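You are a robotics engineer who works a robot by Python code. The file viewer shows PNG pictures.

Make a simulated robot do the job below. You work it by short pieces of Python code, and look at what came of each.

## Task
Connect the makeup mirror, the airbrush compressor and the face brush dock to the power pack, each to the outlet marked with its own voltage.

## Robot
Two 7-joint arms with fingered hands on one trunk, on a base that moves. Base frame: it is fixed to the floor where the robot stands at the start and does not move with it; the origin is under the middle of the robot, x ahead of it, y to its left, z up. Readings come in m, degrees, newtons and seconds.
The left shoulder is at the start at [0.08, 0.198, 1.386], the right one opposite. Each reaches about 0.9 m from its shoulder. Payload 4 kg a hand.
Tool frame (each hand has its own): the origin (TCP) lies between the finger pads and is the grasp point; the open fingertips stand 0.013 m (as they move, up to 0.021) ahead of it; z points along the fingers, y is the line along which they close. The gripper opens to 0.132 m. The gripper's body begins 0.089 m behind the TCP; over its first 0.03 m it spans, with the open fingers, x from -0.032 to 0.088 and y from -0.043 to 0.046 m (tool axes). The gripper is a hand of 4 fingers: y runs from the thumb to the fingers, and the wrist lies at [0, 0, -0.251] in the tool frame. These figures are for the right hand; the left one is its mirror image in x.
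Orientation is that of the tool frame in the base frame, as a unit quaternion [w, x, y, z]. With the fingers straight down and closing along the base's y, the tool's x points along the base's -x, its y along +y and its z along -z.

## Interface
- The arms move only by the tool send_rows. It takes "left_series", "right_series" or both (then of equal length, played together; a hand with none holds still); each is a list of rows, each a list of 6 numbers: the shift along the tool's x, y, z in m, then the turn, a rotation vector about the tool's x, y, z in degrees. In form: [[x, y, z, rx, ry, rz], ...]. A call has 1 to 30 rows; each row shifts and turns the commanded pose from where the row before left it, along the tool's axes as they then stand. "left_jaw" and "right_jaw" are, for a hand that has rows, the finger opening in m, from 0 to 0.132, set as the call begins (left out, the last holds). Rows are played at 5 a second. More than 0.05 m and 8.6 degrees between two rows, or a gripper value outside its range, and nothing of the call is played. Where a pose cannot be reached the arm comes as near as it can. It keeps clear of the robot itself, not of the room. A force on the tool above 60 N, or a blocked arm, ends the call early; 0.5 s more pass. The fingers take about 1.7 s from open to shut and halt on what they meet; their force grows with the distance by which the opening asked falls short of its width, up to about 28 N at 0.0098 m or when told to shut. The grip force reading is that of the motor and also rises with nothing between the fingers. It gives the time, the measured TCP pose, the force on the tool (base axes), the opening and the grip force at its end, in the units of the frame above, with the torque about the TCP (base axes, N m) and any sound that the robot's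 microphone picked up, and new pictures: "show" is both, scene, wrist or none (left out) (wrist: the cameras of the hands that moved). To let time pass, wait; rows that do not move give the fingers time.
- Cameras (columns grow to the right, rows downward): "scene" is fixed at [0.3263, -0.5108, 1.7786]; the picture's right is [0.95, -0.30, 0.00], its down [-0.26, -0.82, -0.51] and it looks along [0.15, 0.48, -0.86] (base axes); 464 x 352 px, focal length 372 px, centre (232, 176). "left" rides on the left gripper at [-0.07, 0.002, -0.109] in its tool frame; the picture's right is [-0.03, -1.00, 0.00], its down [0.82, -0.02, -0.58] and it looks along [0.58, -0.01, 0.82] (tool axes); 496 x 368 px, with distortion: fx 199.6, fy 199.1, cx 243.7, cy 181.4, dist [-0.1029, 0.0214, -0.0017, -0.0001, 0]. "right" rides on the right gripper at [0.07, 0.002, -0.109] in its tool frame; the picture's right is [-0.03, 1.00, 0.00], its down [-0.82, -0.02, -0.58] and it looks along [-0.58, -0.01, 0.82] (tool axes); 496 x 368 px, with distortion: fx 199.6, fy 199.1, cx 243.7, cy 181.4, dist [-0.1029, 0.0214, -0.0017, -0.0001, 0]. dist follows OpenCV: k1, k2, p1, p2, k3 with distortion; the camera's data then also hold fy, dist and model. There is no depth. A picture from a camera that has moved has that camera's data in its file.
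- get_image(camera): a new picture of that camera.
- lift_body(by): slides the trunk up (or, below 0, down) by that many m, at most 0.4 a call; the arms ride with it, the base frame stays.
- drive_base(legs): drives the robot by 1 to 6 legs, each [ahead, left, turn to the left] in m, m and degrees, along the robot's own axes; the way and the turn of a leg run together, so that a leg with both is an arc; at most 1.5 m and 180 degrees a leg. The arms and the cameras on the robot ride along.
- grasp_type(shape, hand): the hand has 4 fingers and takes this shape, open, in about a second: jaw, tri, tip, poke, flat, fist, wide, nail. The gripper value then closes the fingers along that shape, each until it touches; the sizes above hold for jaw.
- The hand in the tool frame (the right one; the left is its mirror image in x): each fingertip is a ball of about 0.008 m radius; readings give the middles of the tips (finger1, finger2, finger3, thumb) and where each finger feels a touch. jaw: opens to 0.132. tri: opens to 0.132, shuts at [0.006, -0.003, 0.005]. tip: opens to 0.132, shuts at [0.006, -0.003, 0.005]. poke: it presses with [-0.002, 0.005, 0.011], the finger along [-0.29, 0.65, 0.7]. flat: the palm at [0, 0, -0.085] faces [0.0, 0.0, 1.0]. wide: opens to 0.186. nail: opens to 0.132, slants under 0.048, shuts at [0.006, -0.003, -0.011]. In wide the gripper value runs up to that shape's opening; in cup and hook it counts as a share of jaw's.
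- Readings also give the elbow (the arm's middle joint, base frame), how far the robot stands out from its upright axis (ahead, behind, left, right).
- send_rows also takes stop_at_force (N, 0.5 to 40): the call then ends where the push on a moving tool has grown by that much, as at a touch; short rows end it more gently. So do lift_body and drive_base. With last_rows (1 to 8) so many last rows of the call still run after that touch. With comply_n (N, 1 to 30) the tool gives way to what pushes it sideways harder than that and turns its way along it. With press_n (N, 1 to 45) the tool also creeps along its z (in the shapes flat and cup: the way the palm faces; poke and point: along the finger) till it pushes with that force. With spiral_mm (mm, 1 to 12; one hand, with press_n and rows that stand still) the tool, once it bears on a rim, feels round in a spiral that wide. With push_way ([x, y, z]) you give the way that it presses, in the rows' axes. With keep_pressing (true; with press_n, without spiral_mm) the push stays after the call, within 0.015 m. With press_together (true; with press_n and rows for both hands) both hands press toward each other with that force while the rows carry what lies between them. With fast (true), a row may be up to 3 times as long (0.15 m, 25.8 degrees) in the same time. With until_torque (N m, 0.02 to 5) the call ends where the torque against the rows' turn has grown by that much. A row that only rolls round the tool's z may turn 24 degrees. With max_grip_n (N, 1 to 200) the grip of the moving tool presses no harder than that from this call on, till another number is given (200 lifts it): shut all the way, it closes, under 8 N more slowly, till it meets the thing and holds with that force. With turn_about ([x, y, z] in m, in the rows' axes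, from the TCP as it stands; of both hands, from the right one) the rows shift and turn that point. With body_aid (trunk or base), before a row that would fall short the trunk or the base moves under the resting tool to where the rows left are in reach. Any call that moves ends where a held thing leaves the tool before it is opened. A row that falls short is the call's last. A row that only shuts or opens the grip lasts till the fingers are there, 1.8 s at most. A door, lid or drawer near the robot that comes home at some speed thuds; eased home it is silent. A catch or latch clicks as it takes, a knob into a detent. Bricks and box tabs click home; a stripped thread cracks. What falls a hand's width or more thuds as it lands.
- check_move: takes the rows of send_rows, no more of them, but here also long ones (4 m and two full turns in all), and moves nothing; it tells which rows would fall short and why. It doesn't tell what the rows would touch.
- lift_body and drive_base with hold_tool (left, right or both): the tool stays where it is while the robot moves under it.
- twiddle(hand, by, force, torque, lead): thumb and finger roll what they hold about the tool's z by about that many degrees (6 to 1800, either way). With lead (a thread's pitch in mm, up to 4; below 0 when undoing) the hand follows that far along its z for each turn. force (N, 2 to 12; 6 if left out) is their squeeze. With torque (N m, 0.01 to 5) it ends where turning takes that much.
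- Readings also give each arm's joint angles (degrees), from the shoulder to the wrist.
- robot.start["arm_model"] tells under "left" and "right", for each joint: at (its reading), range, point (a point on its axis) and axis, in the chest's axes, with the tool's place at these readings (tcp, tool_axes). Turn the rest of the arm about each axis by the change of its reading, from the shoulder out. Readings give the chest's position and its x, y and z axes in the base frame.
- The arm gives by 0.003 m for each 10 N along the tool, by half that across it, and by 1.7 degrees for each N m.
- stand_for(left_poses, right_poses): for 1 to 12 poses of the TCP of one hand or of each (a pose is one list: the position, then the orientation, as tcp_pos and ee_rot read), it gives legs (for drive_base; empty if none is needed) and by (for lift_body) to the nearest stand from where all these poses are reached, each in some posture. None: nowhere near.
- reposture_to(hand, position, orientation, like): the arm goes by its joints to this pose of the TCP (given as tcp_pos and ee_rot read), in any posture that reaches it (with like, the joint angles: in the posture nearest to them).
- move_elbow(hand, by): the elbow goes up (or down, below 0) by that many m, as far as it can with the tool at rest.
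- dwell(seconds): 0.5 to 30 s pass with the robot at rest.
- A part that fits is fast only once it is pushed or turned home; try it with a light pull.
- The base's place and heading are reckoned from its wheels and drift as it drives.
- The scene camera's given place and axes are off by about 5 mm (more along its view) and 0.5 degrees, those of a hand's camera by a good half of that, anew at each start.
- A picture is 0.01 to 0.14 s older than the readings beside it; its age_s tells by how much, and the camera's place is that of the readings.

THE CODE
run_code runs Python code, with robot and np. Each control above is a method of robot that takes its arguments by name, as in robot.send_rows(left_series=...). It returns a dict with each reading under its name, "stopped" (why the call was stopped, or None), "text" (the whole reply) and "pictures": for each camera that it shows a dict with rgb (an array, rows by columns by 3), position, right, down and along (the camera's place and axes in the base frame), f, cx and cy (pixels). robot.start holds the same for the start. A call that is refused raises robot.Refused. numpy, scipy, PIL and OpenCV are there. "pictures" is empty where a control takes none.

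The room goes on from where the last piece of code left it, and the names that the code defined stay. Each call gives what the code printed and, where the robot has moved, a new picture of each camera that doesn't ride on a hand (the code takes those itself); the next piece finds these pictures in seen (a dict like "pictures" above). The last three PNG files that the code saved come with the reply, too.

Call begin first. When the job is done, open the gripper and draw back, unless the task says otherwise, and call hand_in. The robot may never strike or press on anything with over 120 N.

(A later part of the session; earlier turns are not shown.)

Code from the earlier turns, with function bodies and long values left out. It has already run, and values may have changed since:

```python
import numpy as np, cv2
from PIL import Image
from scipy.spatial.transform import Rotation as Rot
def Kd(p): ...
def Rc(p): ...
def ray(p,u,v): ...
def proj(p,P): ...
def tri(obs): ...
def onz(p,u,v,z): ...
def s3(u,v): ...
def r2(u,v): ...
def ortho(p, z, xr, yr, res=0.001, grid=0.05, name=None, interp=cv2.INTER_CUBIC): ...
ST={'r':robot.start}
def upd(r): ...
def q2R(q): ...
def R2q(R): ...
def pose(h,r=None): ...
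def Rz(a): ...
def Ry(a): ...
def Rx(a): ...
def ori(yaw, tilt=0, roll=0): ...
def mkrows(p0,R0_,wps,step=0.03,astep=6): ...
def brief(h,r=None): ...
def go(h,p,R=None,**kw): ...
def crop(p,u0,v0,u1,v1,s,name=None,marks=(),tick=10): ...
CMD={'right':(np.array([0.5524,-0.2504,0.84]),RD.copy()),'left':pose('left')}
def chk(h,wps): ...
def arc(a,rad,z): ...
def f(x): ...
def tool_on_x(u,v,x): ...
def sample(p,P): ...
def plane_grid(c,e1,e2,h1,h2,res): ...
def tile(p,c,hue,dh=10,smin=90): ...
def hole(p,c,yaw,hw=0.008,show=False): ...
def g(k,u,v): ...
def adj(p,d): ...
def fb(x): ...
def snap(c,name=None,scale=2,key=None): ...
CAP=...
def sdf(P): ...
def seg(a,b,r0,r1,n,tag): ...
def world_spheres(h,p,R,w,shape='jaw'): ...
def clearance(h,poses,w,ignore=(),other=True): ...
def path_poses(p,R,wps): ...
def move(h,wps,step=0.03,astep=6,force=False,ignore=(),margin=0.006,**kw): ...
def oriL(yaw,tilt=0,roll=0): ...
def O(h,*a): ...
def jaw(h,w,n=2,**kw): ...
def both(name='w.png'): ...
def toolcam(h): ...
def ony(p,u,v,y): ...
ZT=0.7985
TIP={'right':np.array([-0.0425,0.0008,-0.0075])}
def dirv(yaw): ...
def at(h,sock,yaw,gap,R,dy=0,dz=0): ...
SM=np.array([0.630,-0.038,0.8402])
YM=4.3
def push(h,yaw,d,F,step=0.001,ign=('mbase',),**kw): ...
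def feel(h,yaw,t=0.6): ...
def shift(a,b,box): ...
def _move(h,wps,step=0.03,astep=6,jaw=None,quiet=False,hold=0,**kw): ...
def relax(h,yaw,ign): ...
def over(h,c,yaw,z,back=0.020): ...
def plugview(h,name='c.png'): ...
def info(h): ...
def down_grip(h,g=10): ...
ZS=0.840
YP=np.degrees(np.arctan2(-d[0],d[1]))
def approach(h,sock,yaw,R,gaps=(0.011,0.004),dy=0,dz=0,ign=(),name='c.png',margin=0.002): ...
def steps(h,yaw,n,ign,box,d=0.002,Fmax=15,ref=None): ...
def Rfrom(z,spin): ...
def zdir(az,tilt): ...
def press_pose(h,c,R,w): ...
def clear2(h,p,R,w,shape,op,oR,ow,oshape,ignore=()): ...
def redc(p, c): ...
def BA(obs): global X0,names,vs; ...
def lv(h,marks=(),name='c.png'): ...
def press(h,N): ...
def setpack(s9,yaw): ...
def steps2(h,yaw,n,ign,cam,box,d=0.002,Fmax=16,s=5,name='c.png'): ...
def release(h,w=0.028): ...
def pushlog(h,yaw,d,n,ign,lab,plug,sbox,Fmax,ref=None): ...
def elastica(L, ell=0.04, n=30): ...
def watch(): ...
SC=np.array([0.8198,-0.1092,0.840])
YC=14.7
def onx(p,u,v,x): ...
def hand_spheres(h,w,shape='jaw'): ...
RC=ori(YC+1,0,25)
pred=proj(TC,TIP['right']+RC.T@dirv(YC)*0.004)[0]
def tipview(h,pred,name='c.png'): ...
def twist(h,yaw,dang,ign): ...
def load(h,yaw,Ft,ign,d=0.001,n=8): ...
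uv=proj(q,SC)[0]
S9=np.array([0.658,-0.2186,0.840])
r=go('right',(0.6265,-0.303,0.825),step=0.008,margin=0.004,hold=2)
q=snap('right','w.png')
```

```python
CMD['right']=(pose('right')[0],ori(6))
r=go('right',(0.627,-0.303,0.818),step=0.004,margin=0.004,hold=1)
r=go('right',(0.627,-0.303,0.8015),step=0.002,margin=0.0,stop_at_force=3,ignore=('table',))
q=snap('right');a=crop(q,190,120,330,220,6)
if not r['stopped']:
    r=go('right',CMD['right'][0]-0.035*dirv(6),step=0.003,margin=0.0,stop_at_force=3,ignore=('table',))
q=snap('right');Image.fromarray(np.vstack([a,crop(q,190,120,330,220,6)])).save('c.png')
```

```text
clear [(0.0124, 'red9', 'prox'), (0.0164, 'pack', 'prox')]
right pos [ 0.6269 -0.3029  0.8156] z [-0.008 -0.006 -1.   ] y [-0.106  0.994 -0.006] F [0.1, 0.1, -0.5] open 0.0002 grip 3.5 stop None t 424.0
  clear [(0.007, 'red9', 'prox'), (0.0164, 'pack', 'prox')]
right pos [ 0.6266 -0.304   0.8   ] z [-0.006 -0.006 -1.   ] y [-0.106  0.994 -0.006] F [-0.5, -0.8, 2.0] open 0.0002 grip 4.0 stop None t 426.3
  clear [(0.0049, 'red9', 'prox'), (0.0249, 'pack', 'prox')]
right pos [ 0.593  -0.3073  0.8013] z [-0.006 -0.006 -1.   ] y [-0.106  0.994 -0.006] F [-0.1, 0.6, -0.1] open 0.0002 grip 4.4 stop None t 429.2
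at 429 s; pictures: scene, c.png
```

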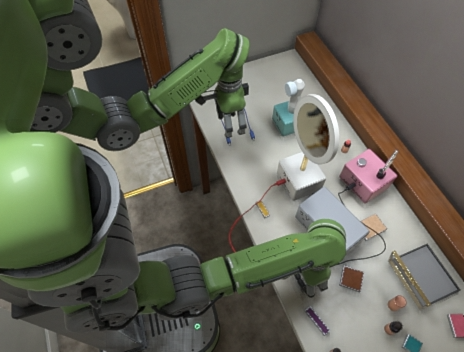

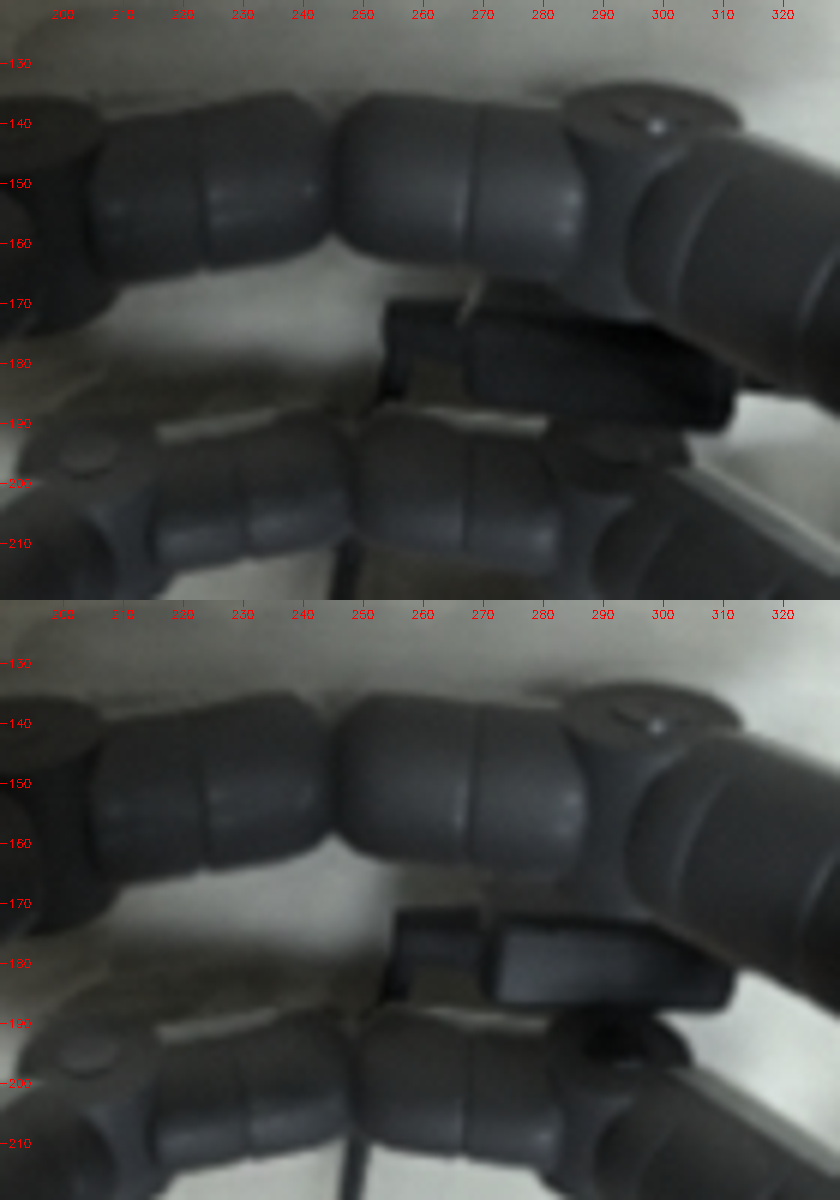

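```python
r=go('right',CMD['right'][0]+[0.001,0,0.012],step=0.003,margin=0.0,ignore=('table',))
r=go('right',CMD['right'][0]+[0,0,0.05],step=0.012,margin=0.003)
r=go('right',(0.59,-0.305,0.86),ori(96),jaw=0.024,hold=3)
q=snap('right','w.png',key='k3');ortho(q,ZT+0.0113,(0.53,0.68),(-0.36,-0.21),0.0002,grid=0.01,name='o.png');
```

```text
clear [(0.0133, 'red9', 'prox'), (0.0365, 'table', 'prox')]
right pos [ 0.5931 -0.3076  0.8135] z [-0.006 -0.006 -1.   ] y [-0.106  0.994 -0.006] F [-0.1, 0.0, 0.1] open 0.0002 grip 3.8 stop None t 430.5
  clear [(0.0198, 'red9', 'prox'), (0.028, 'table', 'finger')]
right pos [ 0.5928 -0.3072  0.8636] z [-0.006 -0.006 -1.   ] y [-0.106  0.994 -0.006] F [-0.2, -1.0, -0.1] open 0.0002 grip 3.9 stop None t 431.9
  clear [(0.0292, 'pack', 'prox'), (0.0359, 'red9', 'finger')]
right pos [ 0.5901 -0.3042  0.8606] z [-0.008 -0.003 -1.   ] y [-0.994 -0.106  0.009] F [0.1, -0.7, -0.2] open 0.0235 grip 0.3 stop None t 435.6
at 436 s; pictures: scene, w.png, o.png
```

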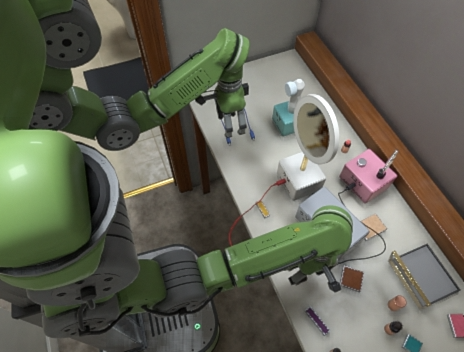

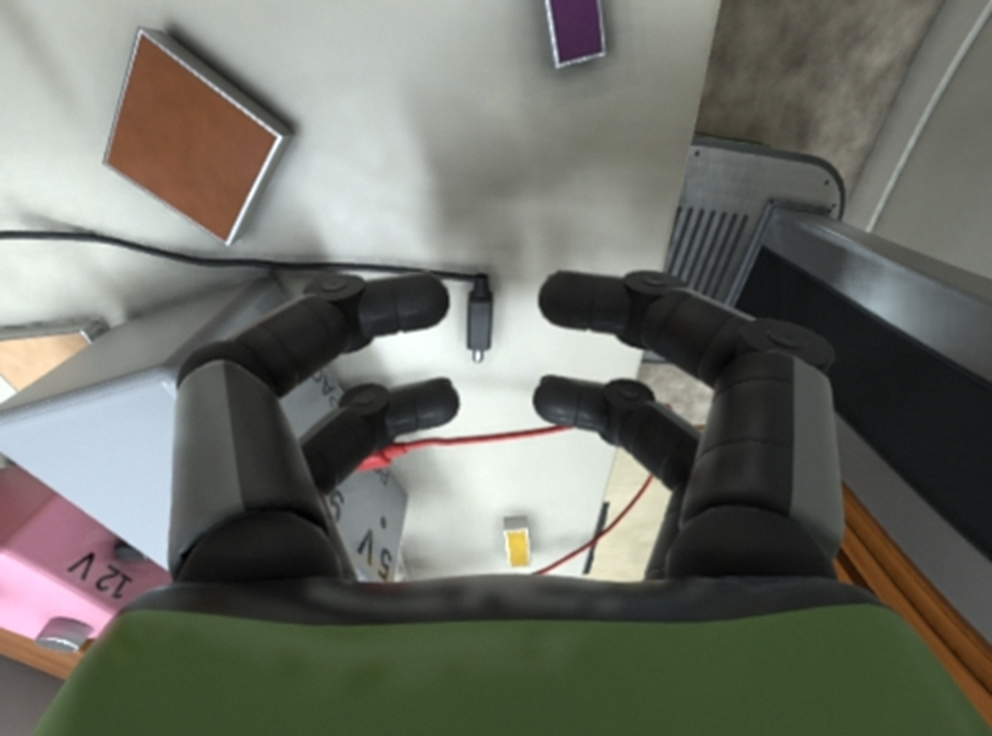

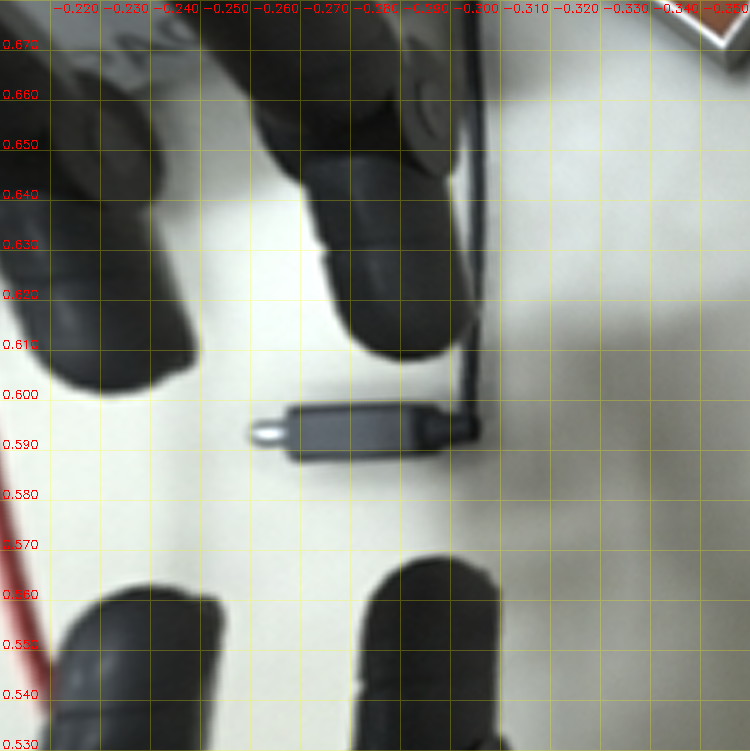

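```python
r=go('right',over('right',(0.594,-0.281),92,0.83,back=0.021),ori(92),step=0.01)
r=go('right',over('right',(0.594,-0.281),92,0.812,back=0.021),step=0.008,hold=2)
q,_=plugview('right')
```

```text
clear [(0.019, 'pack', 'prox'), (0.0345, 'table', 'finger')]
right pos [ 0.5949 -0.3026  0.8282] z [-0.003 -0.009 -1.   ] y [-0.999 -0.04   0.003] F [0.2, -0.4, -0.3] open 0.0235 grip 0.1 stop None t 436.8
  clear [(0.0165, 'table', 'finger'), (0.019, 'pack', 'prox')]
right pos [ 0.5958 -0.3041  0.8124] z [-0.003 -0.009 -1.   ] y [-0.999 -0.04   0.003] F [0.5, -0.3, 0.2] open 0.0235 grip 0.1 stop None t 437.8
at 438 s; pictures: scene, c.png
```

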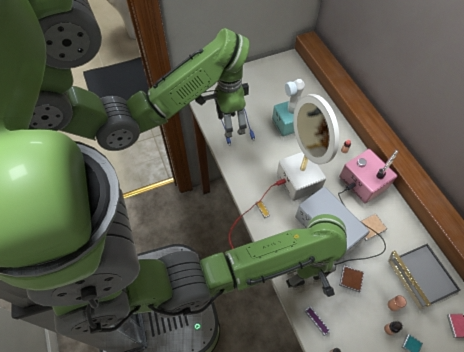

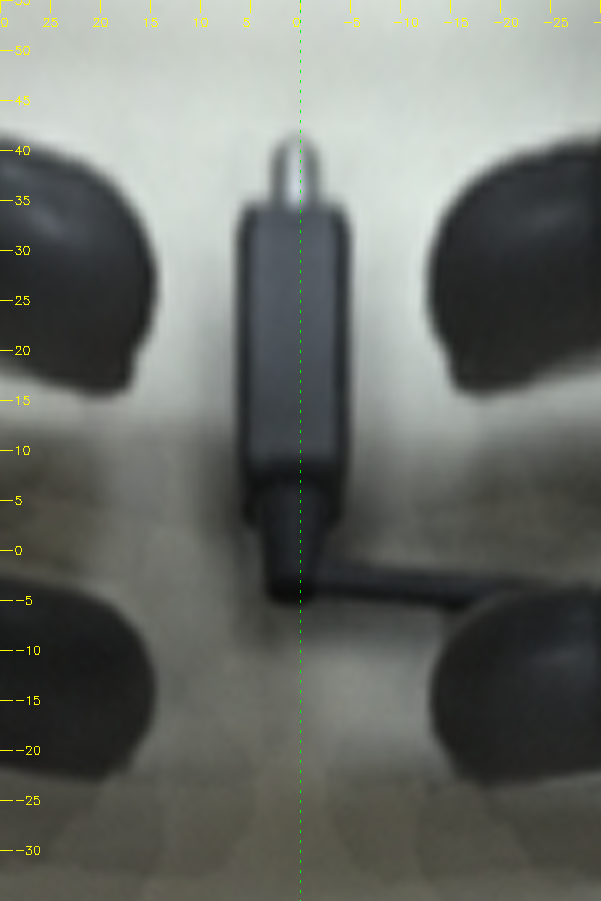

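```python
r=down_grip('right')
r=go('right',CMD['right'][0]+[0,0,0.03],step=0.008,ignore=('table',),margin=0,hold=1)
r=jaw('right',0.0,3,max_grip_n=16);info('right')
q=snap('right');crop(q,180,130,320,240,6,'c.png')
S12=S9-0.055*dirv(YP+90);R=ori(YP)
TIP['right']=np.array([-0.0462,0.0008,-0.007])
r=move('right',[((0.595,-0.305,0.86),ori(80)),(at('right',S12,YP,0.03,R,dz=0.02),R),(at('right',S12,YP,0.025,R),R)],step=0.01,astep=4,hold=3)
q=snap('right','w.png',key='k4');uv,d,_=hole(q,S12,YP);print(uv,onz(q,*uv,ZS),S12)
```

```text
clear [(0.017, 'table', 'prox'), (0.019, 'pack', 'prox')]
right pos [ 0.5947 -0.3035  0.7972] z [-0.001 -0.007 -1.   ] y [-0.999 -0.04   0.002] F [0.0, 0.5, 1.7] open 0.0229 grip 0.0 stop stopped in row 10 (right hand): the force on the tool changed by as much as was asked; the commanded pose now lies on the row's line, as far along as the tool got t 440.3
right pos [ 0.595  -0.3023  0.7959] z [-0.001 -0.007 -1.   ] y [-0.999 -0.04   0.002] F [0.4, -1.1, 1.5] open 0.0026 grip 9.5 stop stopped in row 2 (right hand): the held thing left the tool; the commanded pose is now the measured one t 442.4
 tips [[0.018, 0.0052, -0.0113], [-0.0173, 0.0119, -0.0118], [-0.0179, -0.0114, -0.0113], [0.0193, -0.0066, -0.0112]] touch [None, [-0.0186, 0.0063, -0.0103], [-0.0182, -0.0066, -0.0095], None]
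  clear [(0.024, 'pack', 'prox'), (0.034, 'red9', 'finger')]
right pos [ 0.5951 -0.3034  0.8022] z [-0.001 -0.007 -1.   ] y [-0.999 -0.04   0.002] F [-0.1, -0.7, 0.4] open 0.0023 grip 10.7 stop stopped in row 3 (right hand): the held thing left the tool; the commanded pose is now the measured one t 443.3
right pos [ 0.595  -0.303   0.8025] z [ 0.    -0.008 -1.   ] y [-0.999 -0.04   0.   ] F [0.7, 0.1, -0.3] open 0.0025 grip 15.9 stop None t 444.1
 tips [[0.0186, 0.0058, -0.0136], [-0.0173, 0.0119, -0.0118], [-0.0179, -0.0114, -0.0113], [0.0192, -0.0056, -0.0127]] touch [None, [-0.0186, 0.0062, -0.0091], [-0.0187, -0.0055, -0.0076], None]
  clear [(0.012, 'red9', 'finger'), (0.0162, 'table', 'finger')]
right pos [ 0.6088 -0.2942  0.8365] z [ 0.002  0.002 -1.   ] y [-0.339  0.941  0.002] F [-0.4, -0.4, -0.5] open 0.0025 grip 16.3 stop None t 449.8
[246.6303 246.1562] [ 0.6784 -0.2702  0.84  ] [ 0.6767 -0.2703  0.84  ]
at 450 s; pictures: scene, c.png, w.png
```

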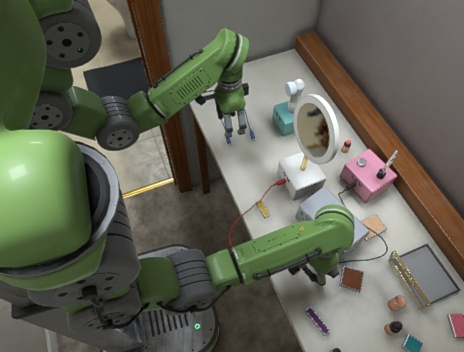

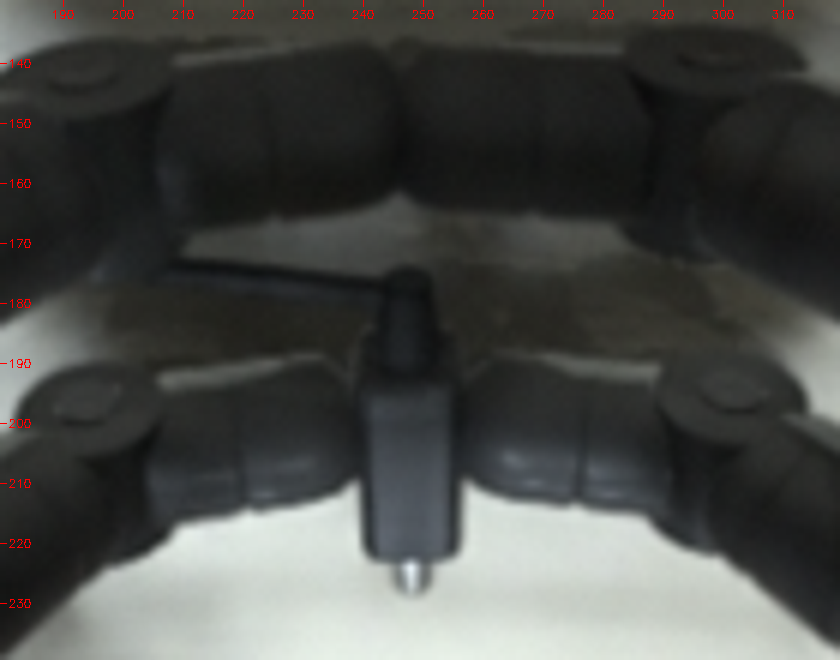

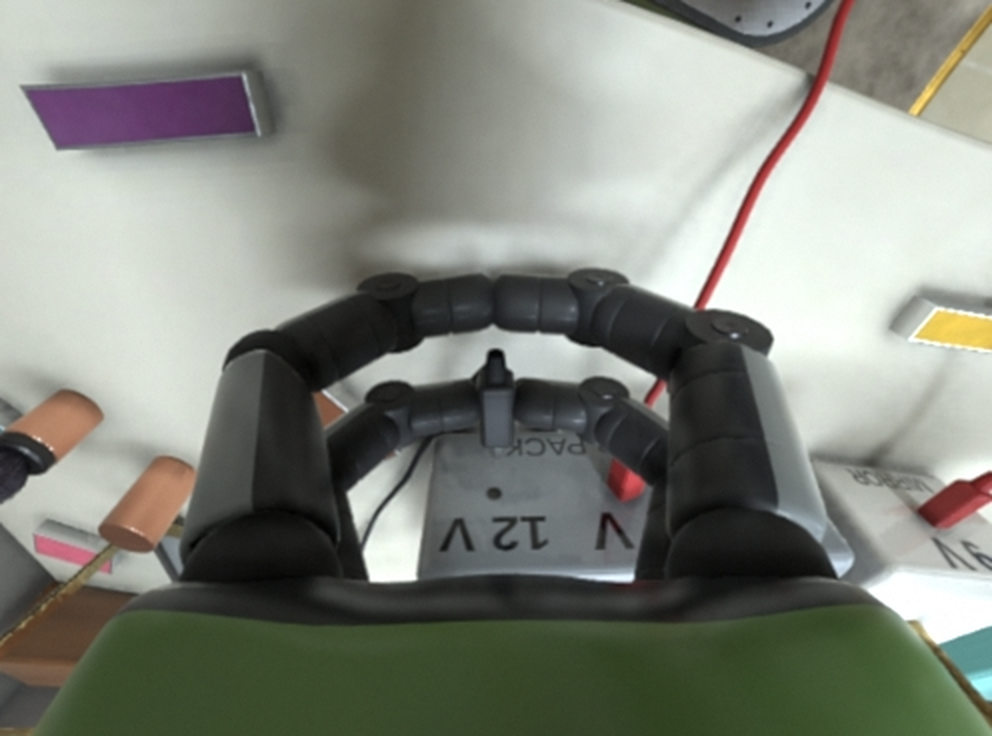

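```python
CMD['right']=(pose('right')[0],R);S12=np.array([0.6784,-0.2702,0.840]);setpack(S12+0.055*dirv(YP+90),YP)
q=approach('right',S12,YP,R,margin=0.001)
```

```text
clear [(0.0071, 'red9', 'finger'), (0.0253, 'pack', 'prox')]
right pos [ 0.6247 -0.2899  0.8312] z [ 0.002  0.002 -1.   ] y [-0.339  0.941  0.002] F [0.6, -0.7, -0.2] open 0.0025 grip 16.0 stop None t 451.3
pred [248.258  236.9673]
  clear [(0.007, 'red9', 'finger'), (0.0183, 'pack', 'prox')]
right pos [ 0.6319 -0.2892  0.8311] z [ 0.002  0.002 -1.   ] y [-0.339  0.941  0.002] F [-0.8, 0.9, 0.4] open 0.0025 grip 15.6 stop None t 452.4
pred [248.151  231.1305]
at 452 s; pictures: scene, c.png
```

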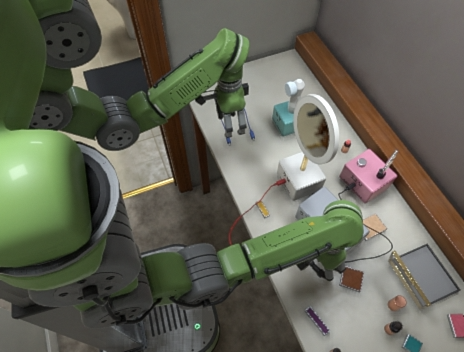

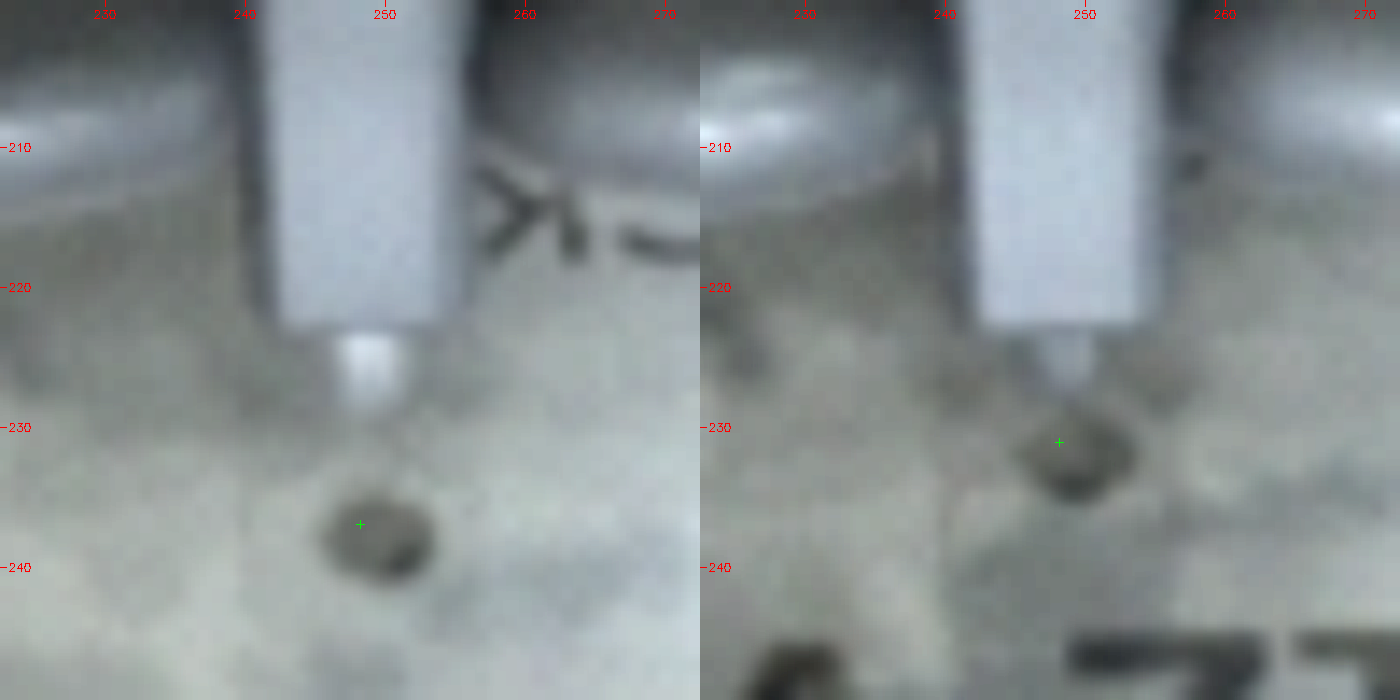

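```python
r=go('right',CMD['right'][0]+0.0005*dirv(YP+90)+[0,0,0.0009],step=0.001,margin=0.001,hold=2)
qs=snap('right');s0=snap('scene');PB=(296,192,322,208)
IG=('pack','red9')
q=pushlog('right',YP,0.002,7,IG,(222,243,280,266),(238,205,258,225),PB,4.3,qs)
q=tipview('right',pred);info('right')
```

```text
clear [(0.0073, 'red9', 'finger'), (0.0184, 'pack', 'prox')]
right pos [ 0.633  -0.288   0.8321] z [ 0.002  0.002 -1.   ] y [-0.339  0.941  0.002] F [-1.1, -0.3, 0.0] open 0.0025 grip 16.2 stop None t 453.3
0 [-0.2 -0.4 -0.2] [ 0.7 -0.1 -0.6] label (0.0, -0.5, 0.97) plug (0.0, 0.0, 1.0) dev (0.0, 0.0, 1.0) []
1 [0.1 0.2 0.3] [ 2.4 -0.3  0.7] label (-0.75, -2.75, 0.95) plug (0.0, -0.25, 0.99) dev (0.0, 0.0, 1.0) []
2 [-1.   0.2 -0.2] [ 3.6  0.4 -0.2] label (-0.75, -3.25, 0.91) plug (0.25, 0.0, 0.99) dev (0.0, 0.0, 1.0) []
3 [-2.4  1.4 -0.5] [ 4.3 -0.4  0.1] label (-0.5, -4.5, 0.89) plug (0.25, -0.25, 0.98) dev (0.0, 0.0, 1.0) []
4 [-4.7  0.7 -0.1] [ 8.1  0.3 -1.2] label (-0.75, -5.5, 0.85) plug (0.25, -1.0, 0.98) dev (0.0, 0.0, 1.0) []
 tips [[0.0186, 0.0058, -0.0136], [-0.0173, 0.0119, -0.0118], [-0.0179, -0.0114, -0.0113], [0.0192, -0.0056, -0.0127]] touch [None, [-0.019, 0.0065, -0.0077], [-0.0181, -0.0062, -0.0084], None]
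at 459 s; pictures: scene, c.png
```

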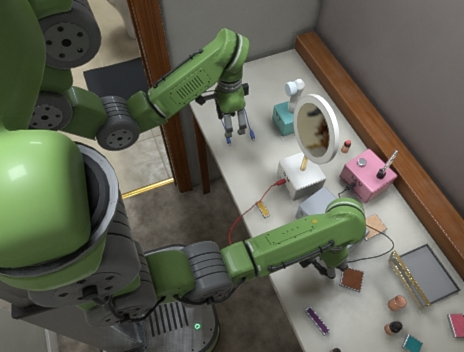

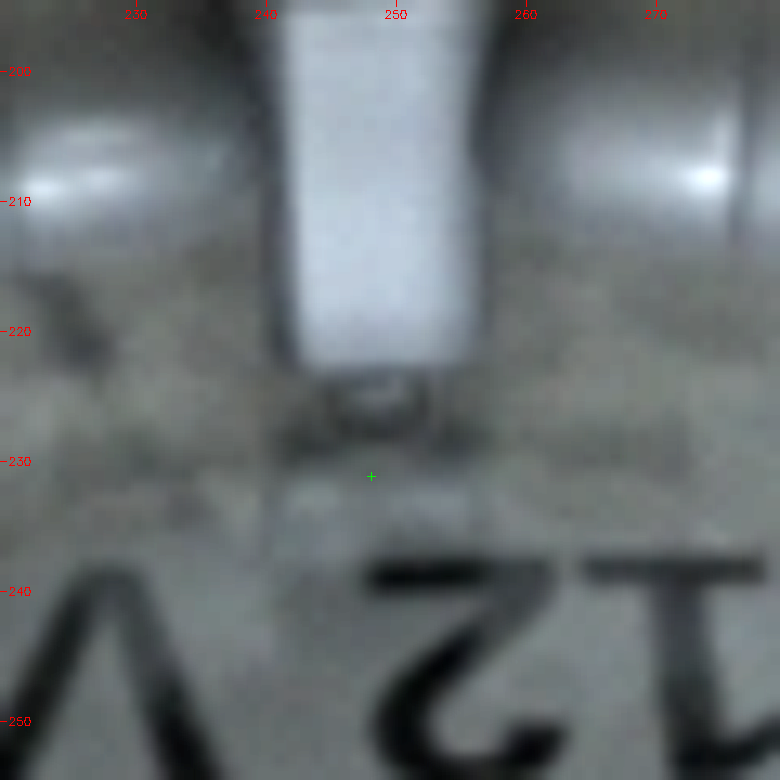

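```python
pstart=pose('right')[0];qs2=snap('right')
def rep(h,yaw,lab):
    print('  hand adv',((pose(h)[0]-pstart)@Rz(yaw)*1000).round(1),'label',shift(qs2,snap(h),lab),'dev',shift(s0,snap('scene'),PB))
LAB=(222,236,280,260)
for it in range(3):
    done=False
    for a in (10,-10):
        r=twist('right',YP,a,IG);done|='heard' in r['text']
    rep('right',YP,LAB)
    hd=load('right',YP,4.8,IG,n=4);rep('right',YP,LAB)
    if done or hd:break
q=tipview('right',pred)
```

```text
twist 10 [-4.8  2.3  0.4] [] None
twist -10 [-3.  1. -0.] [] None
  hand adv [-0.4  1.1  0.9] label (0.5, -1.75, 0.98) dev (0.0, 0.0, 1.0)
load [-5.6  0.5  0.1] []
  hand adv [-0.1  1.2  0.4] label (0.25, -1.5, 0.97) dev (0.0, 0.0, 1.0)
twist 10 [-3.   1.5  0.2] [] None
twist -10 [-3.7  0.1 -0.7] [] None
  hand adv [ 1.9 -0.   0.9] label (0.0, -2.5, 0.96) dev (0.0, 0.0, 1.0)
load [-5.3  0.3 -0.6] []
  hand adv [ 2.2 -0.6  1.4] label (0.0, -3.25, 0.93) dev (0.25, 0.0, 1.0)
twist 10 [-4.2  0.3  0.1] [] None
twist -10 [-3.5  0.5 -1.3] [] None
  hand adv [ 2.5 -0.4  0.9] label (0.0, -4.0, 0.93) dev (0.25, 0.0, 1.0)
load [-5.6 -0.6 -0.1] []
  hand adv [ 4.  -0.8  0.9] label (-0.5, -4.0, 0.91) dev (0.25, 0.0, 1.0)
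at 477 s; pictures: scene, c.png
```

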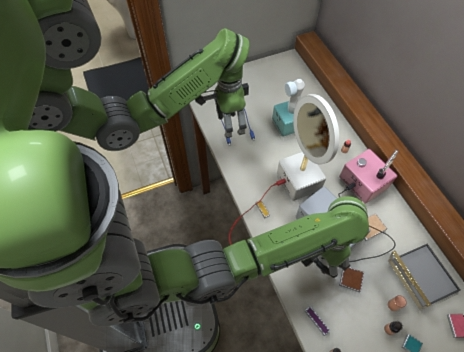

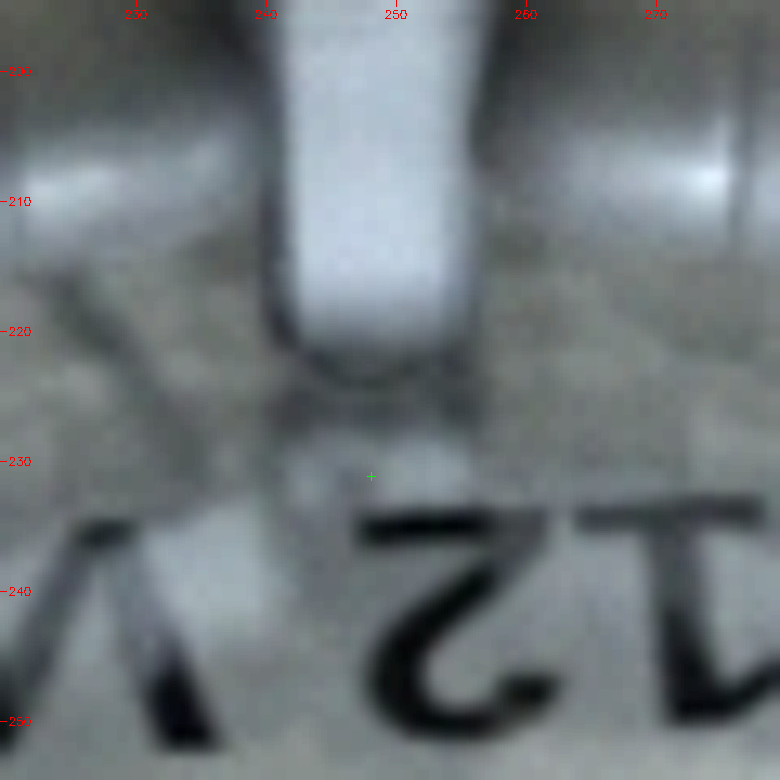

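```python
r=jaw('right',0.0,3,max_grip_n=20)
for it in range(4):
    done=False
    for a in (12,-12):
        r=twist('right',YP,a,IG);done|='heard' in r['text']
    hd=load('right',YP,5.2,IG,n=4);rep('right',YP,LAB)
    if done or hd:break
q=tipview('right',pred)
```

```text
right pos [ 0.6445 -0.2844  0.8318] z [ 0.002  0.002 -1.   ] y [-0.339  0.941  0.002] F [-3.9, -2.4, -1.1] open 0.0025 grip 20.1 stop None t 477.6
twist 12 [-4.3 -0.9  0.1] [] None
twist -12 [-4.4 -0.8 -0.2] [] None
load [-5.6 -1.7  0.2] []
  hand adv [ 5.5 -1.8  1.2] label (-1.0, -3.75, 0.9) dev (0.25, 0.0, 1.0)
twist 12 [-4.3 -0.5  0.3] [] None
twist -12 [-4.4 -0.8 -0.7] [] None
load [-6.  -0.1 -0.2] []
  hand adv [7.  0.  0.2] label (-0.5, -4.25, 0.9) dev (0.25, 0.0, 1.0)
twist 12 [-3.1  1.4 -0.6] [] None
twist -12 [-1.8 -0.9  0.5] [] None
load [-6.1 -2.3  0.1] []
  hand adv [10.2 -0.7  0.7] label (-1.25, -5.25, 0.87) dev (0.25, 0.0, 1.0)
twist 12 [-3.2 -0.3 -0.6] [] None
twist -12 [-4.2 -1.8 -0.1] [] None
load [-5.6 -0.6  1.2] []
  hand adv [10.7 -0.4  0. ] label (-0.75, -5.5, 0.85) dev (0.25, 0.0, 1.0)
at 501 s; pictures: scene, c.png
```

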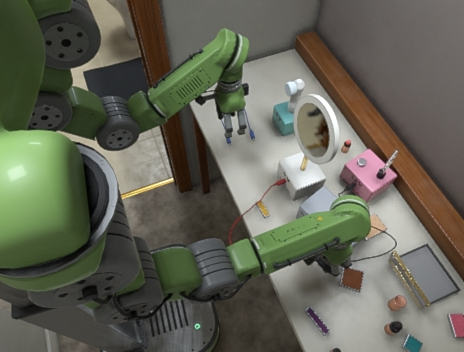

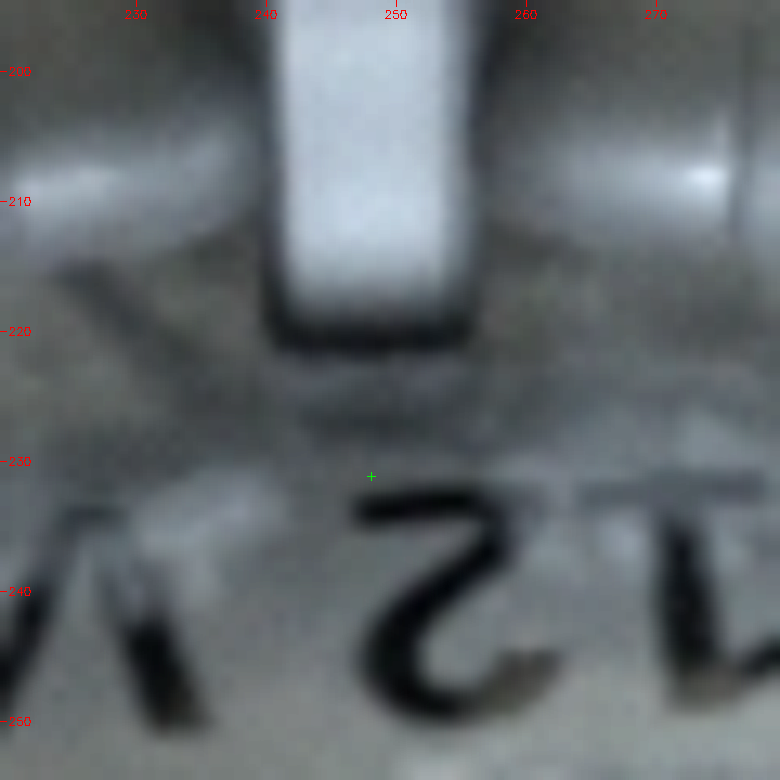

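```python
relax('right',YP,IG)
YP2=22.0;S12=S12+0.0045*dirv(YP);S9n=S12+0.055*dirv(YP2+90);setpack(S9n,YP2)
CAP['red9']=[tuple(S9n-0.006*dirv(YP2)),tuple(S9n-0.036*dirv(YP2)),0.0075]
pR,RR=pose('right');res=[]
R12=Rot.from_rotvec(np.radians(12)*dirv(YP)).as_matrix()@RR;p12=pR+RR@TIP['right']-R12@TIP['right']+0.005*dirv(YP)
for dd in (0.02,0.035,0.05):
  for ll in (0.0,0.015,0.03,0.045):
    c=S9n+dd*dirv(YP2)+ll*dirv(YP2+90);c[2]=0.8805
    for az in (-50,-40,-30,-20,-10,0):
      for tilt in (20,28,36,45,55):
        for spin in (0,180,90,270):
            if spin in(90,270) and tilt>30:continue
            R=Rfrom(zdir(az,tilt),spin);p=press_pose('left',c,R,0.0)
            cl=clear2('left',p,R,0.0,'jaw',pR+0.005*dirv(YP),RR,0.002,'nail',ignore=('pack',))
            cl=[x for x in cl if x[1]!='pack' or x[0]<0.004]
            res.append((cl[0][0],dd,ll,az,tilt,spin,cl[:2]))
res.sort(key=lambda t:-t[0])
for ll in (0,0.015,0.03,0.045):
    for t in [t for t in res if t[2]==ll][:4]:print(t)
print(Rfrom(zdir(-20,36),180)[:,0],oriL(-20,36)[:,0])
```

```text
mean F [-5.69 -0.81  1.65] M [0.04, -0.09, 0.01] pos [0.6507, -0.2817, 0.8308]
mean F [-2.72 -2.16  0.19] M [0.0, -0.03, -0.07] pos [0.6506, -0.2815, 0.8312]
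mean F [ 0.97 -2.38 -1.04] M [-0.01, 0.02, -0.11] pos [0.6511, -0.2824, 0.8304]
(0.0025, 0.035, 0.0, -50, 28, 90, [(0.0025, 'otherarm', 'prox'), (0.0048, 'ring', 'wrist')])
(-0.0007, 0.035, 0.0, -50, 20, 270, [(-0.0007, 'otherarm', 'prox'), (0.0051, 'ring', 'body')])
(-0.0008, 0.05, 0.0, -40, 20, 270, [(-0.0008, 'ring', 'cam'), (0.0072, 'otherarm', 'block')])
(-0.0025, 0.035, 0.0, -50, 20, 90, [(-0.0025, 'otherarm', 'cam'), (0.0051, 'ring', 'body')])
(0.0029, 0.02, 0.015, -50, 55, 0, [(0.0029, 'otherarm', 'finger'), (0.0169, 'ring', 'body')])
(0.0029, 0.02, 0.015, -50, 55, 180, [(0.0029, 'otherarm', 'finger'), (0.0169, 'ring', 'body')])
(0.0027, 0.035, 0.015, -50, 55, 0, [(0.0027, 'ring', 'body'), (0.0081, 'otherarm', 'finger')])
(0.0027, 0.035, 0.015, -50, 55, 180, [(0.0027, 'ring', 'body'), (0.0081, 'otherarm', 'finger')])
(0.0164, 0.02, 0.03, -50, 55, 0, [(0.0164, 'otherarm', 'finger'), (0.0178, 'ring', 'body')])
(0.0164, 0.02, 0.03, -50, 55, 180, [(0.0164, 'otherarm', 'finger'), (0.0178, 'ring', 'body')])
(0.0147, 0.035, 0.03, -40, 55, 0, [(0.0147, 'ring', 'prox'), (0.0171, 'otherarm', 'finger')])
(0.0147, 0.035, 0.03, -40, 55, 180, [(0.0147, 'ring', 'prox'), (0.0171, 'otherarm', 'finger')])
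(0.0266, 0.02, 0.045, -10, 28, 270, [(0.0266, 'otherarm', 'finger'), (0.0284, 'ring', 'body')])
(0.024, 0.02, 0.045, -30, 55, 0, [(0.024, 'otherarm', 'finger'), (0.0267, 'mbase', 'prox')])
(0.024, 0.02, 0.045, -30, 55, 180, [(0.024, 'otherarm', 'finger'), (0.0267, 'mbase', 'prox')])
(0.0231, 0.02, 0.045, -40, 55, 0, [(0.0231, 'ring', 'prox'), (0.0268, 'mbase', 'prox')])
[ 0.7602 -0.2767  0.5878] [ 0.7602 -0.2767  0.5878]
at 504 s; pictures: scene
```

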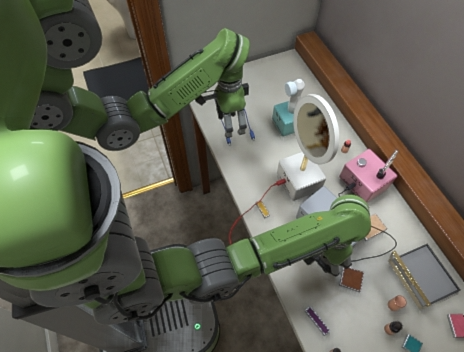

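```python
res=[]
for dd in (0.025,0.03,0.035):
  for ll in (0.03,0.035,0.04):
    c=S9n+dd*dirv(YP2)+ll*dirv(YP2+90);c[2]=0.8805
    for az in (-45,-40,-35,-30,-25):
      for tilt in (42,46,50,54):
        R=oriL(az,tilt);p=press_pose('left',c,R,0.0)
        cl=clear2('left',p,R,0.0,'jaw',pR+0.005*dirv(YP),RR,0.002,'nail',ignore=('pack',))
        cl2=clear2('left',p+[0,0,0.015],R,0.0,'jaw',pR,RR,0.002,'nail',ignore=('pack',))
        pk=[x[0] for x in cl if x[1]=='pack'][0]
        cl=sorted([x for x in cl+cl2 if x[1]!='pack'])
        res.append((cl[0][0],dd,ll,az,tilt,pk,cl[:2]))
res.sort(key=lambda t:-t[0])
for ll in (0.03,0.035,0.04):
    for t in [t for t in res if t[2]==ll][:3]:print(t)
t=[t for t in res if t[2]==0.035][0]
c=S9n+t[1]*dirv(YP2)+t[2]*dirv(YP2+90);c[2]=0.8805;RLp=oriL(t[3],t[4]);pLp=press_pose('left',c,RLp,0.0)
r=jaw('left',0.0,6,max_grip_n=5)
wp=[((0.56,-0.02,0.96),oriL(t[3]*0.7,t[4]*0.4)),(pLp+[-0.04,0.03,0.025],RLp),(pLp+[0,0,0.012],RLp)]
chk('left',wp);print(clearance('left',path_poses(*CMD['left'],wp),0.0)[:4])
```

```text
(0.014, 0.025, 0.03, -40, 54, 0.0196, [(0.014, 'otherarm', 'finger'), (0.0151, 'otherarm', 'finger')])
(0.0126, 0.03, 0.03, -35, 54, 0.0196, [(0.0126, 'otherarm', 'finger'), (0.0139, 'otherarm', 'prox')])
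(0.0119, 0.03, 0.03, -40, 54, 0.0196, [(0.0119, 'ring', 'prox'), (0.0152, 'otherarm', 'finger')])
(0.0166, 0.025, 0.035, -35, 54, 0.0196, [(0.0166, 'otherarm', 'finger'), (0.0177, 'ring', 'prox')])
(0.0143, 0.03, 0.035, -30, 54, 0.0197, [(0.0143, 'otherarm', 'prox'), (0.0154, 'otherarm', 'prox')])
(0.0142, 0.025, 0.035, -35, 50, 0.0219, [(0.0142, 'otherarm', 'finger'), (0.0153, 'otherarm', 'prox')])
(0.0187, 0.025, 0.04, -30, 54, 0.0205, [(0.0187, 'ring', 'prox'), (0.019, 'otherarm', 'finger')])
(0.0162, 0.025, 0.04, -30, 50, 0.0224, [(0.0162, 'otherarm', 'prox'), (0.0169, 'otherarm', 'prox')])
(0.0161, 0.025, 0.04, -35, 54, 0.0202, [(0.0161, 'ring', 'prox'), (0.0215, 'otherarm', 'finger')])
left pos [0.5192 0.1202 0.9591] z [ 0.006  0.002 -1.   ] y [ 0.    -1.    -0.002] F [-0.2, 0.9, 0.0] open 0.0003 grip 4.7 stop None t 506.8
left hand would fall short: row 4, 5 (row 4: joint 5 at its end (1 is at the shoulder); short by 0.058 m and 13.0 degrees; another posture of the arm reaches the last pose; with body_aid the robot looks for a place from which the rows are in reach)
left fingertips at the last pose, as now bent (base frame): [[0.674, -0.183, 0.899], [0.691, -0.193, 0.928], [0.698, -0.184, 0.928], [0.68, -0.172, 0.899]]
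[(0.012, 'pack', 'finger'), (0.0176, 'otherarm', 'finger'), (0.0189, 'ring', 'prox'), (0.038, 'mbase', 'finger')]
at 507 s; pictures: scene
```

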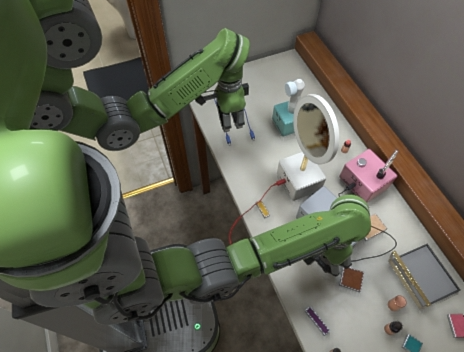

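```python
cands=[]
for dd in (0.02,0.028):
  for ll in (0.035,0.045):
    c=S9n+dd*dirv(YP2)+ll*dirv(YP2+90);c[2]=0.8805
    for az in (-40,-30,-20,-10,0):
      for tilt in (22,28,34,40,46):
        for spin in (180,135,90,225,270):
            if spin!=180 and tilt>34:continue
            R=Rfrom(zdir(az,tilt),spin);p=press_pose('left',c,R,0.0)
            cl=clear2('left',p,R,0.0,'jaw',pR+0.005*dirv(YP),RR,0.002,'nail',ignore=('pack',))
            pk=[x[0] for x in cl if x[1]=='pack'][0];cl=[x for x in cl if x[1]!='pack']
            if pk>0.003:cands.append((cl[0][0],dd,ll,az,tilt,spin,cl[:2],p,R))
cands.sort(key=lambda t:-t[0]);n=0;OKC=[]
for t in cands[:40]:
    p,R=t[-2:];Rm=CMD['left'][1]@Rot.from_rotvec(0.6*Rot.from_matrix(CMD['left'][1].T@R).as_rotvec()).as_matrix()
    wp=[((0.56,-0.04,0.96),Rm),(p+[-0.04,0.02,0.025],R),(p+[0,0,0.012],R),(p+[0,0,-0.005],R)]
    tx=robot.check_move(left_series=mkrows(*CMD['left'],wp,0.06,12))['text']
    if 'every row' in tx: OKC.append((t,wp));print(t[:7])
    if len(OKC)>7:break
```

```text
(0.0285, 0.028, 0.045, -10, 34, 270, [(0.0285, 'ring', 'prox'), (0.0301, 'otherarm', 'finger')])
(0.0266, 0.02, 0.045, -10, 28, 270, [(0.0266, 'otherarm', 'finger'), (0.0284, 'ring', 'body')])
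(0.0266, 0.02, 0.045, -10, 34, 270, [(0.0266, 'otherarm', 'finger'), (0.0351, 'ring', 'prox')])
(0.0248, 0.02, 0.045, -30, 34, 90, [(0.0248, 'ring', 'body'), (0.0252, 'otherarm', 'prox')])
(0.0247, 0.02, 0.045, -20, 34, 90, [(0.0247, 'otherarm', 'cam'), (0.0312, 'ring', 'prox')])
(0.0243, 0.02, 0.045, -20, 34, 270, [(0.0243, 'ring', 'cam'), (0.0267, 'otherarm', 'finger')])
(0.0227, 0.028, 0.045, 0, 34, 270, [(0.0227, 'otherarm', 'wrist'), (0.0323, 'ring', 'prox')])
(0.0222, 0.02, 0.045, 0, 34, 270, [(0.0222, 'otherarm', 'wrist'), (0.0378, 'ring', 'prox')])
at 507 s; pictures: scene
```

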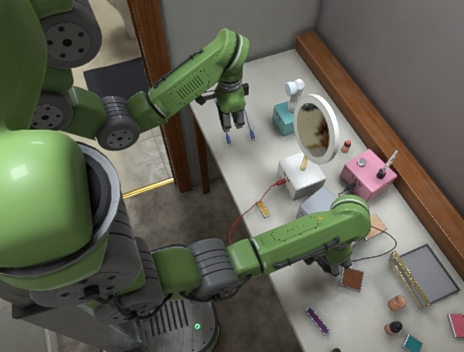

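```python
c=S9n+0.026*dirv(YP2)+0.044*dirv(YP2+90);c[2]=0.8805
RLp=Rfrom(zdir(-10,31),270);pLp=press_pose('left',c,RLp,0.0)
Rm=CMD['left'][1]@Rot.from_rotvec(0.6*Rot.from_matrix(CMD['left'][1].T@RLp).as_rotvec()).as_matrix()
r=move('left',[((0.56,-0.04,0.96),Rm),(pLp+[-0.04,0.02,0.03],RLp),(pLp+[0,0,0.012],RLp)],step=0.015,astep=4,margin=0.01,hold=1)
l=snap('left','w.png')
r=go('left',pLp+[0,0,-0.012],step=0.002,stop_at_force=3,ignore=('pack',),margin=-0.02);print(pose('left')[0]-pLp);info('left')
if r['stopped']: r=press('left',16);info('left')
brief('right')
```

```text
clear [(0.0119, 'pack', 'finger'), (0.024, 'ring', 'prox')]
!! off by [ 0.0067  0.0001 -0.0027] 0.2
left pos [ 0.6806 -0.1678  0.9062] z [ 0.508 -0.09  -0.857] y [-0.843  0.152 -0.516] F [1.2, -0.6, 0.0] open 0.0003 grip 5.1 stop None t 514.1
  clear [(0.0024, 'pack', 'prox'), (0.0266, 'ring', 'body')]
left pos [ 0.681  -0.1699  0.8964] z [ 0.509 -0.088 -0.856] y [-0.843  0.149 -0.517] F [0.1, 0.5, 0.4] open 0.0003 grip 4.7 stop stopped in row 8 (left hand): the force on the tool changed by as much as was asked; the commanded pose now lies on the row's line, as far along as the tool got t 516.3
[ 0.0071 -0.002  -0.0005]
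 tips [[-0.0181, 0.0065, 0.0051], [0.0184, 0.0065, 0.0047], [0.0174, -0.0058, 0.0048], [-0.0185, -0.0052, 0.0051]] touch None
left pos [ 0.6793 -0.1685  0.8933] z [ 0.517 -0.09  -0.851] y [-0.838  0.152 -0.524] F [-4.6, 0.4, 15.7] open 0.0003 grip 4.5 stop None t 517.6
 tips [[-0.0179, 0.006, 0.004], [0.018, 0.0047, 0.0044], [0.0178, -0.007, 0.0054], [-0.0173, -0.0053, 0.0064]] touch None
right pos [ 0.6505 -0.2824  0.8319] z [ 0.  0. -1.] y [-0.339  0.941  0.   ] F [4.6, -1.0, -0.8] open 0.0025 grip 19.5 stop None t 517.6
at 518 s; pictures: scene, w.png
```

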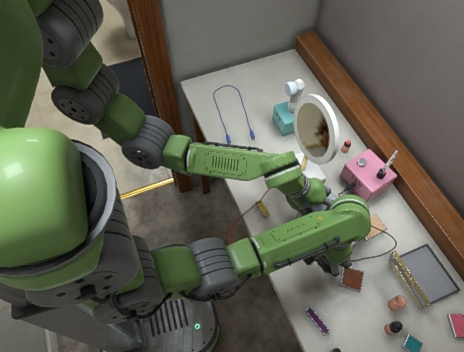

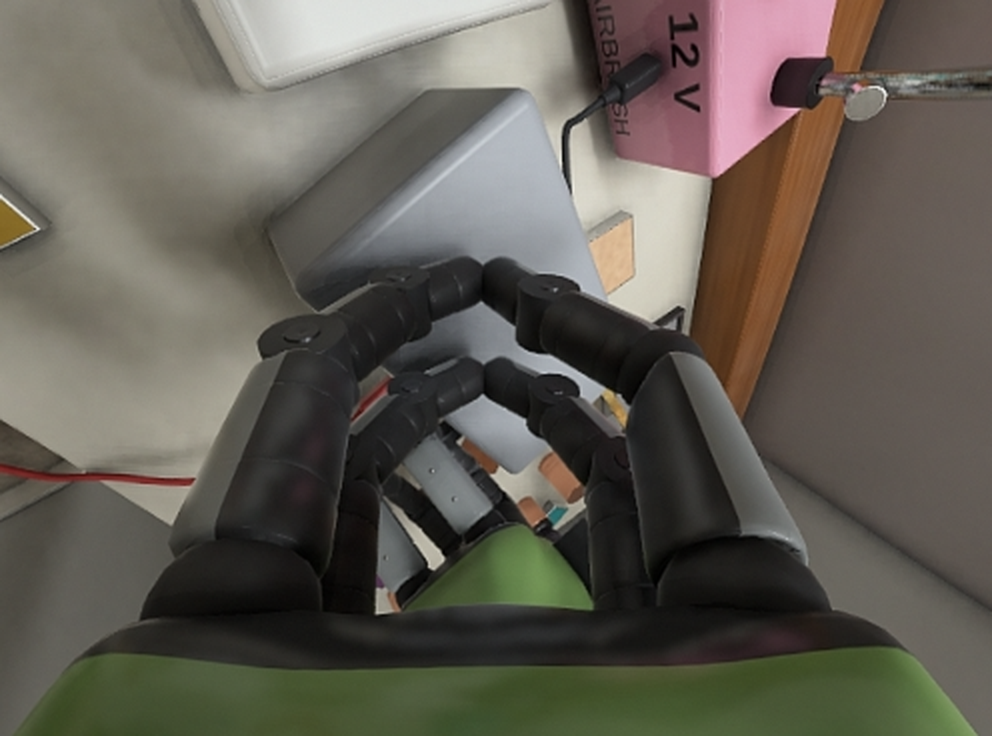

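```python
r=upd(robot.send_rows(right_series=[[0.]*6]*3));pstart=pose('right')[0];qs2=snap('right');l0=snap('left');LAB=(222,231,280,255)
def rep(h,yaw,lab):
    print('  hand adv',((pose(h)[0]-pstart)@Rz(yaw)*1000).round(1),'label',shift(qs2,snap(h),lab),'other F',ST['r'][('left' if h=='right' else 'right')+'_wrist_force'])
for it in range(3):
    hd=load('right',YP2,9,IG,n=10);rep('right',YP2,LAB)
    if hd:break
    done=False
    for a in (8,-8):
        r=twist('right',YP,a,IG);done|='heard' in r['text']
    rep('right',YP2,LAB)
    if done:break
q=tipview('right',pred)
```

```text
load [-7.4 -2.  -0.5] ['heard: snap']
  hand adv [ 0.9  0.4 -0.7] label (-0.25, -0.25, 0.96) other F [-2.5, 2.8, 15.2]
at 523 s; pictures: scene, c.png
```

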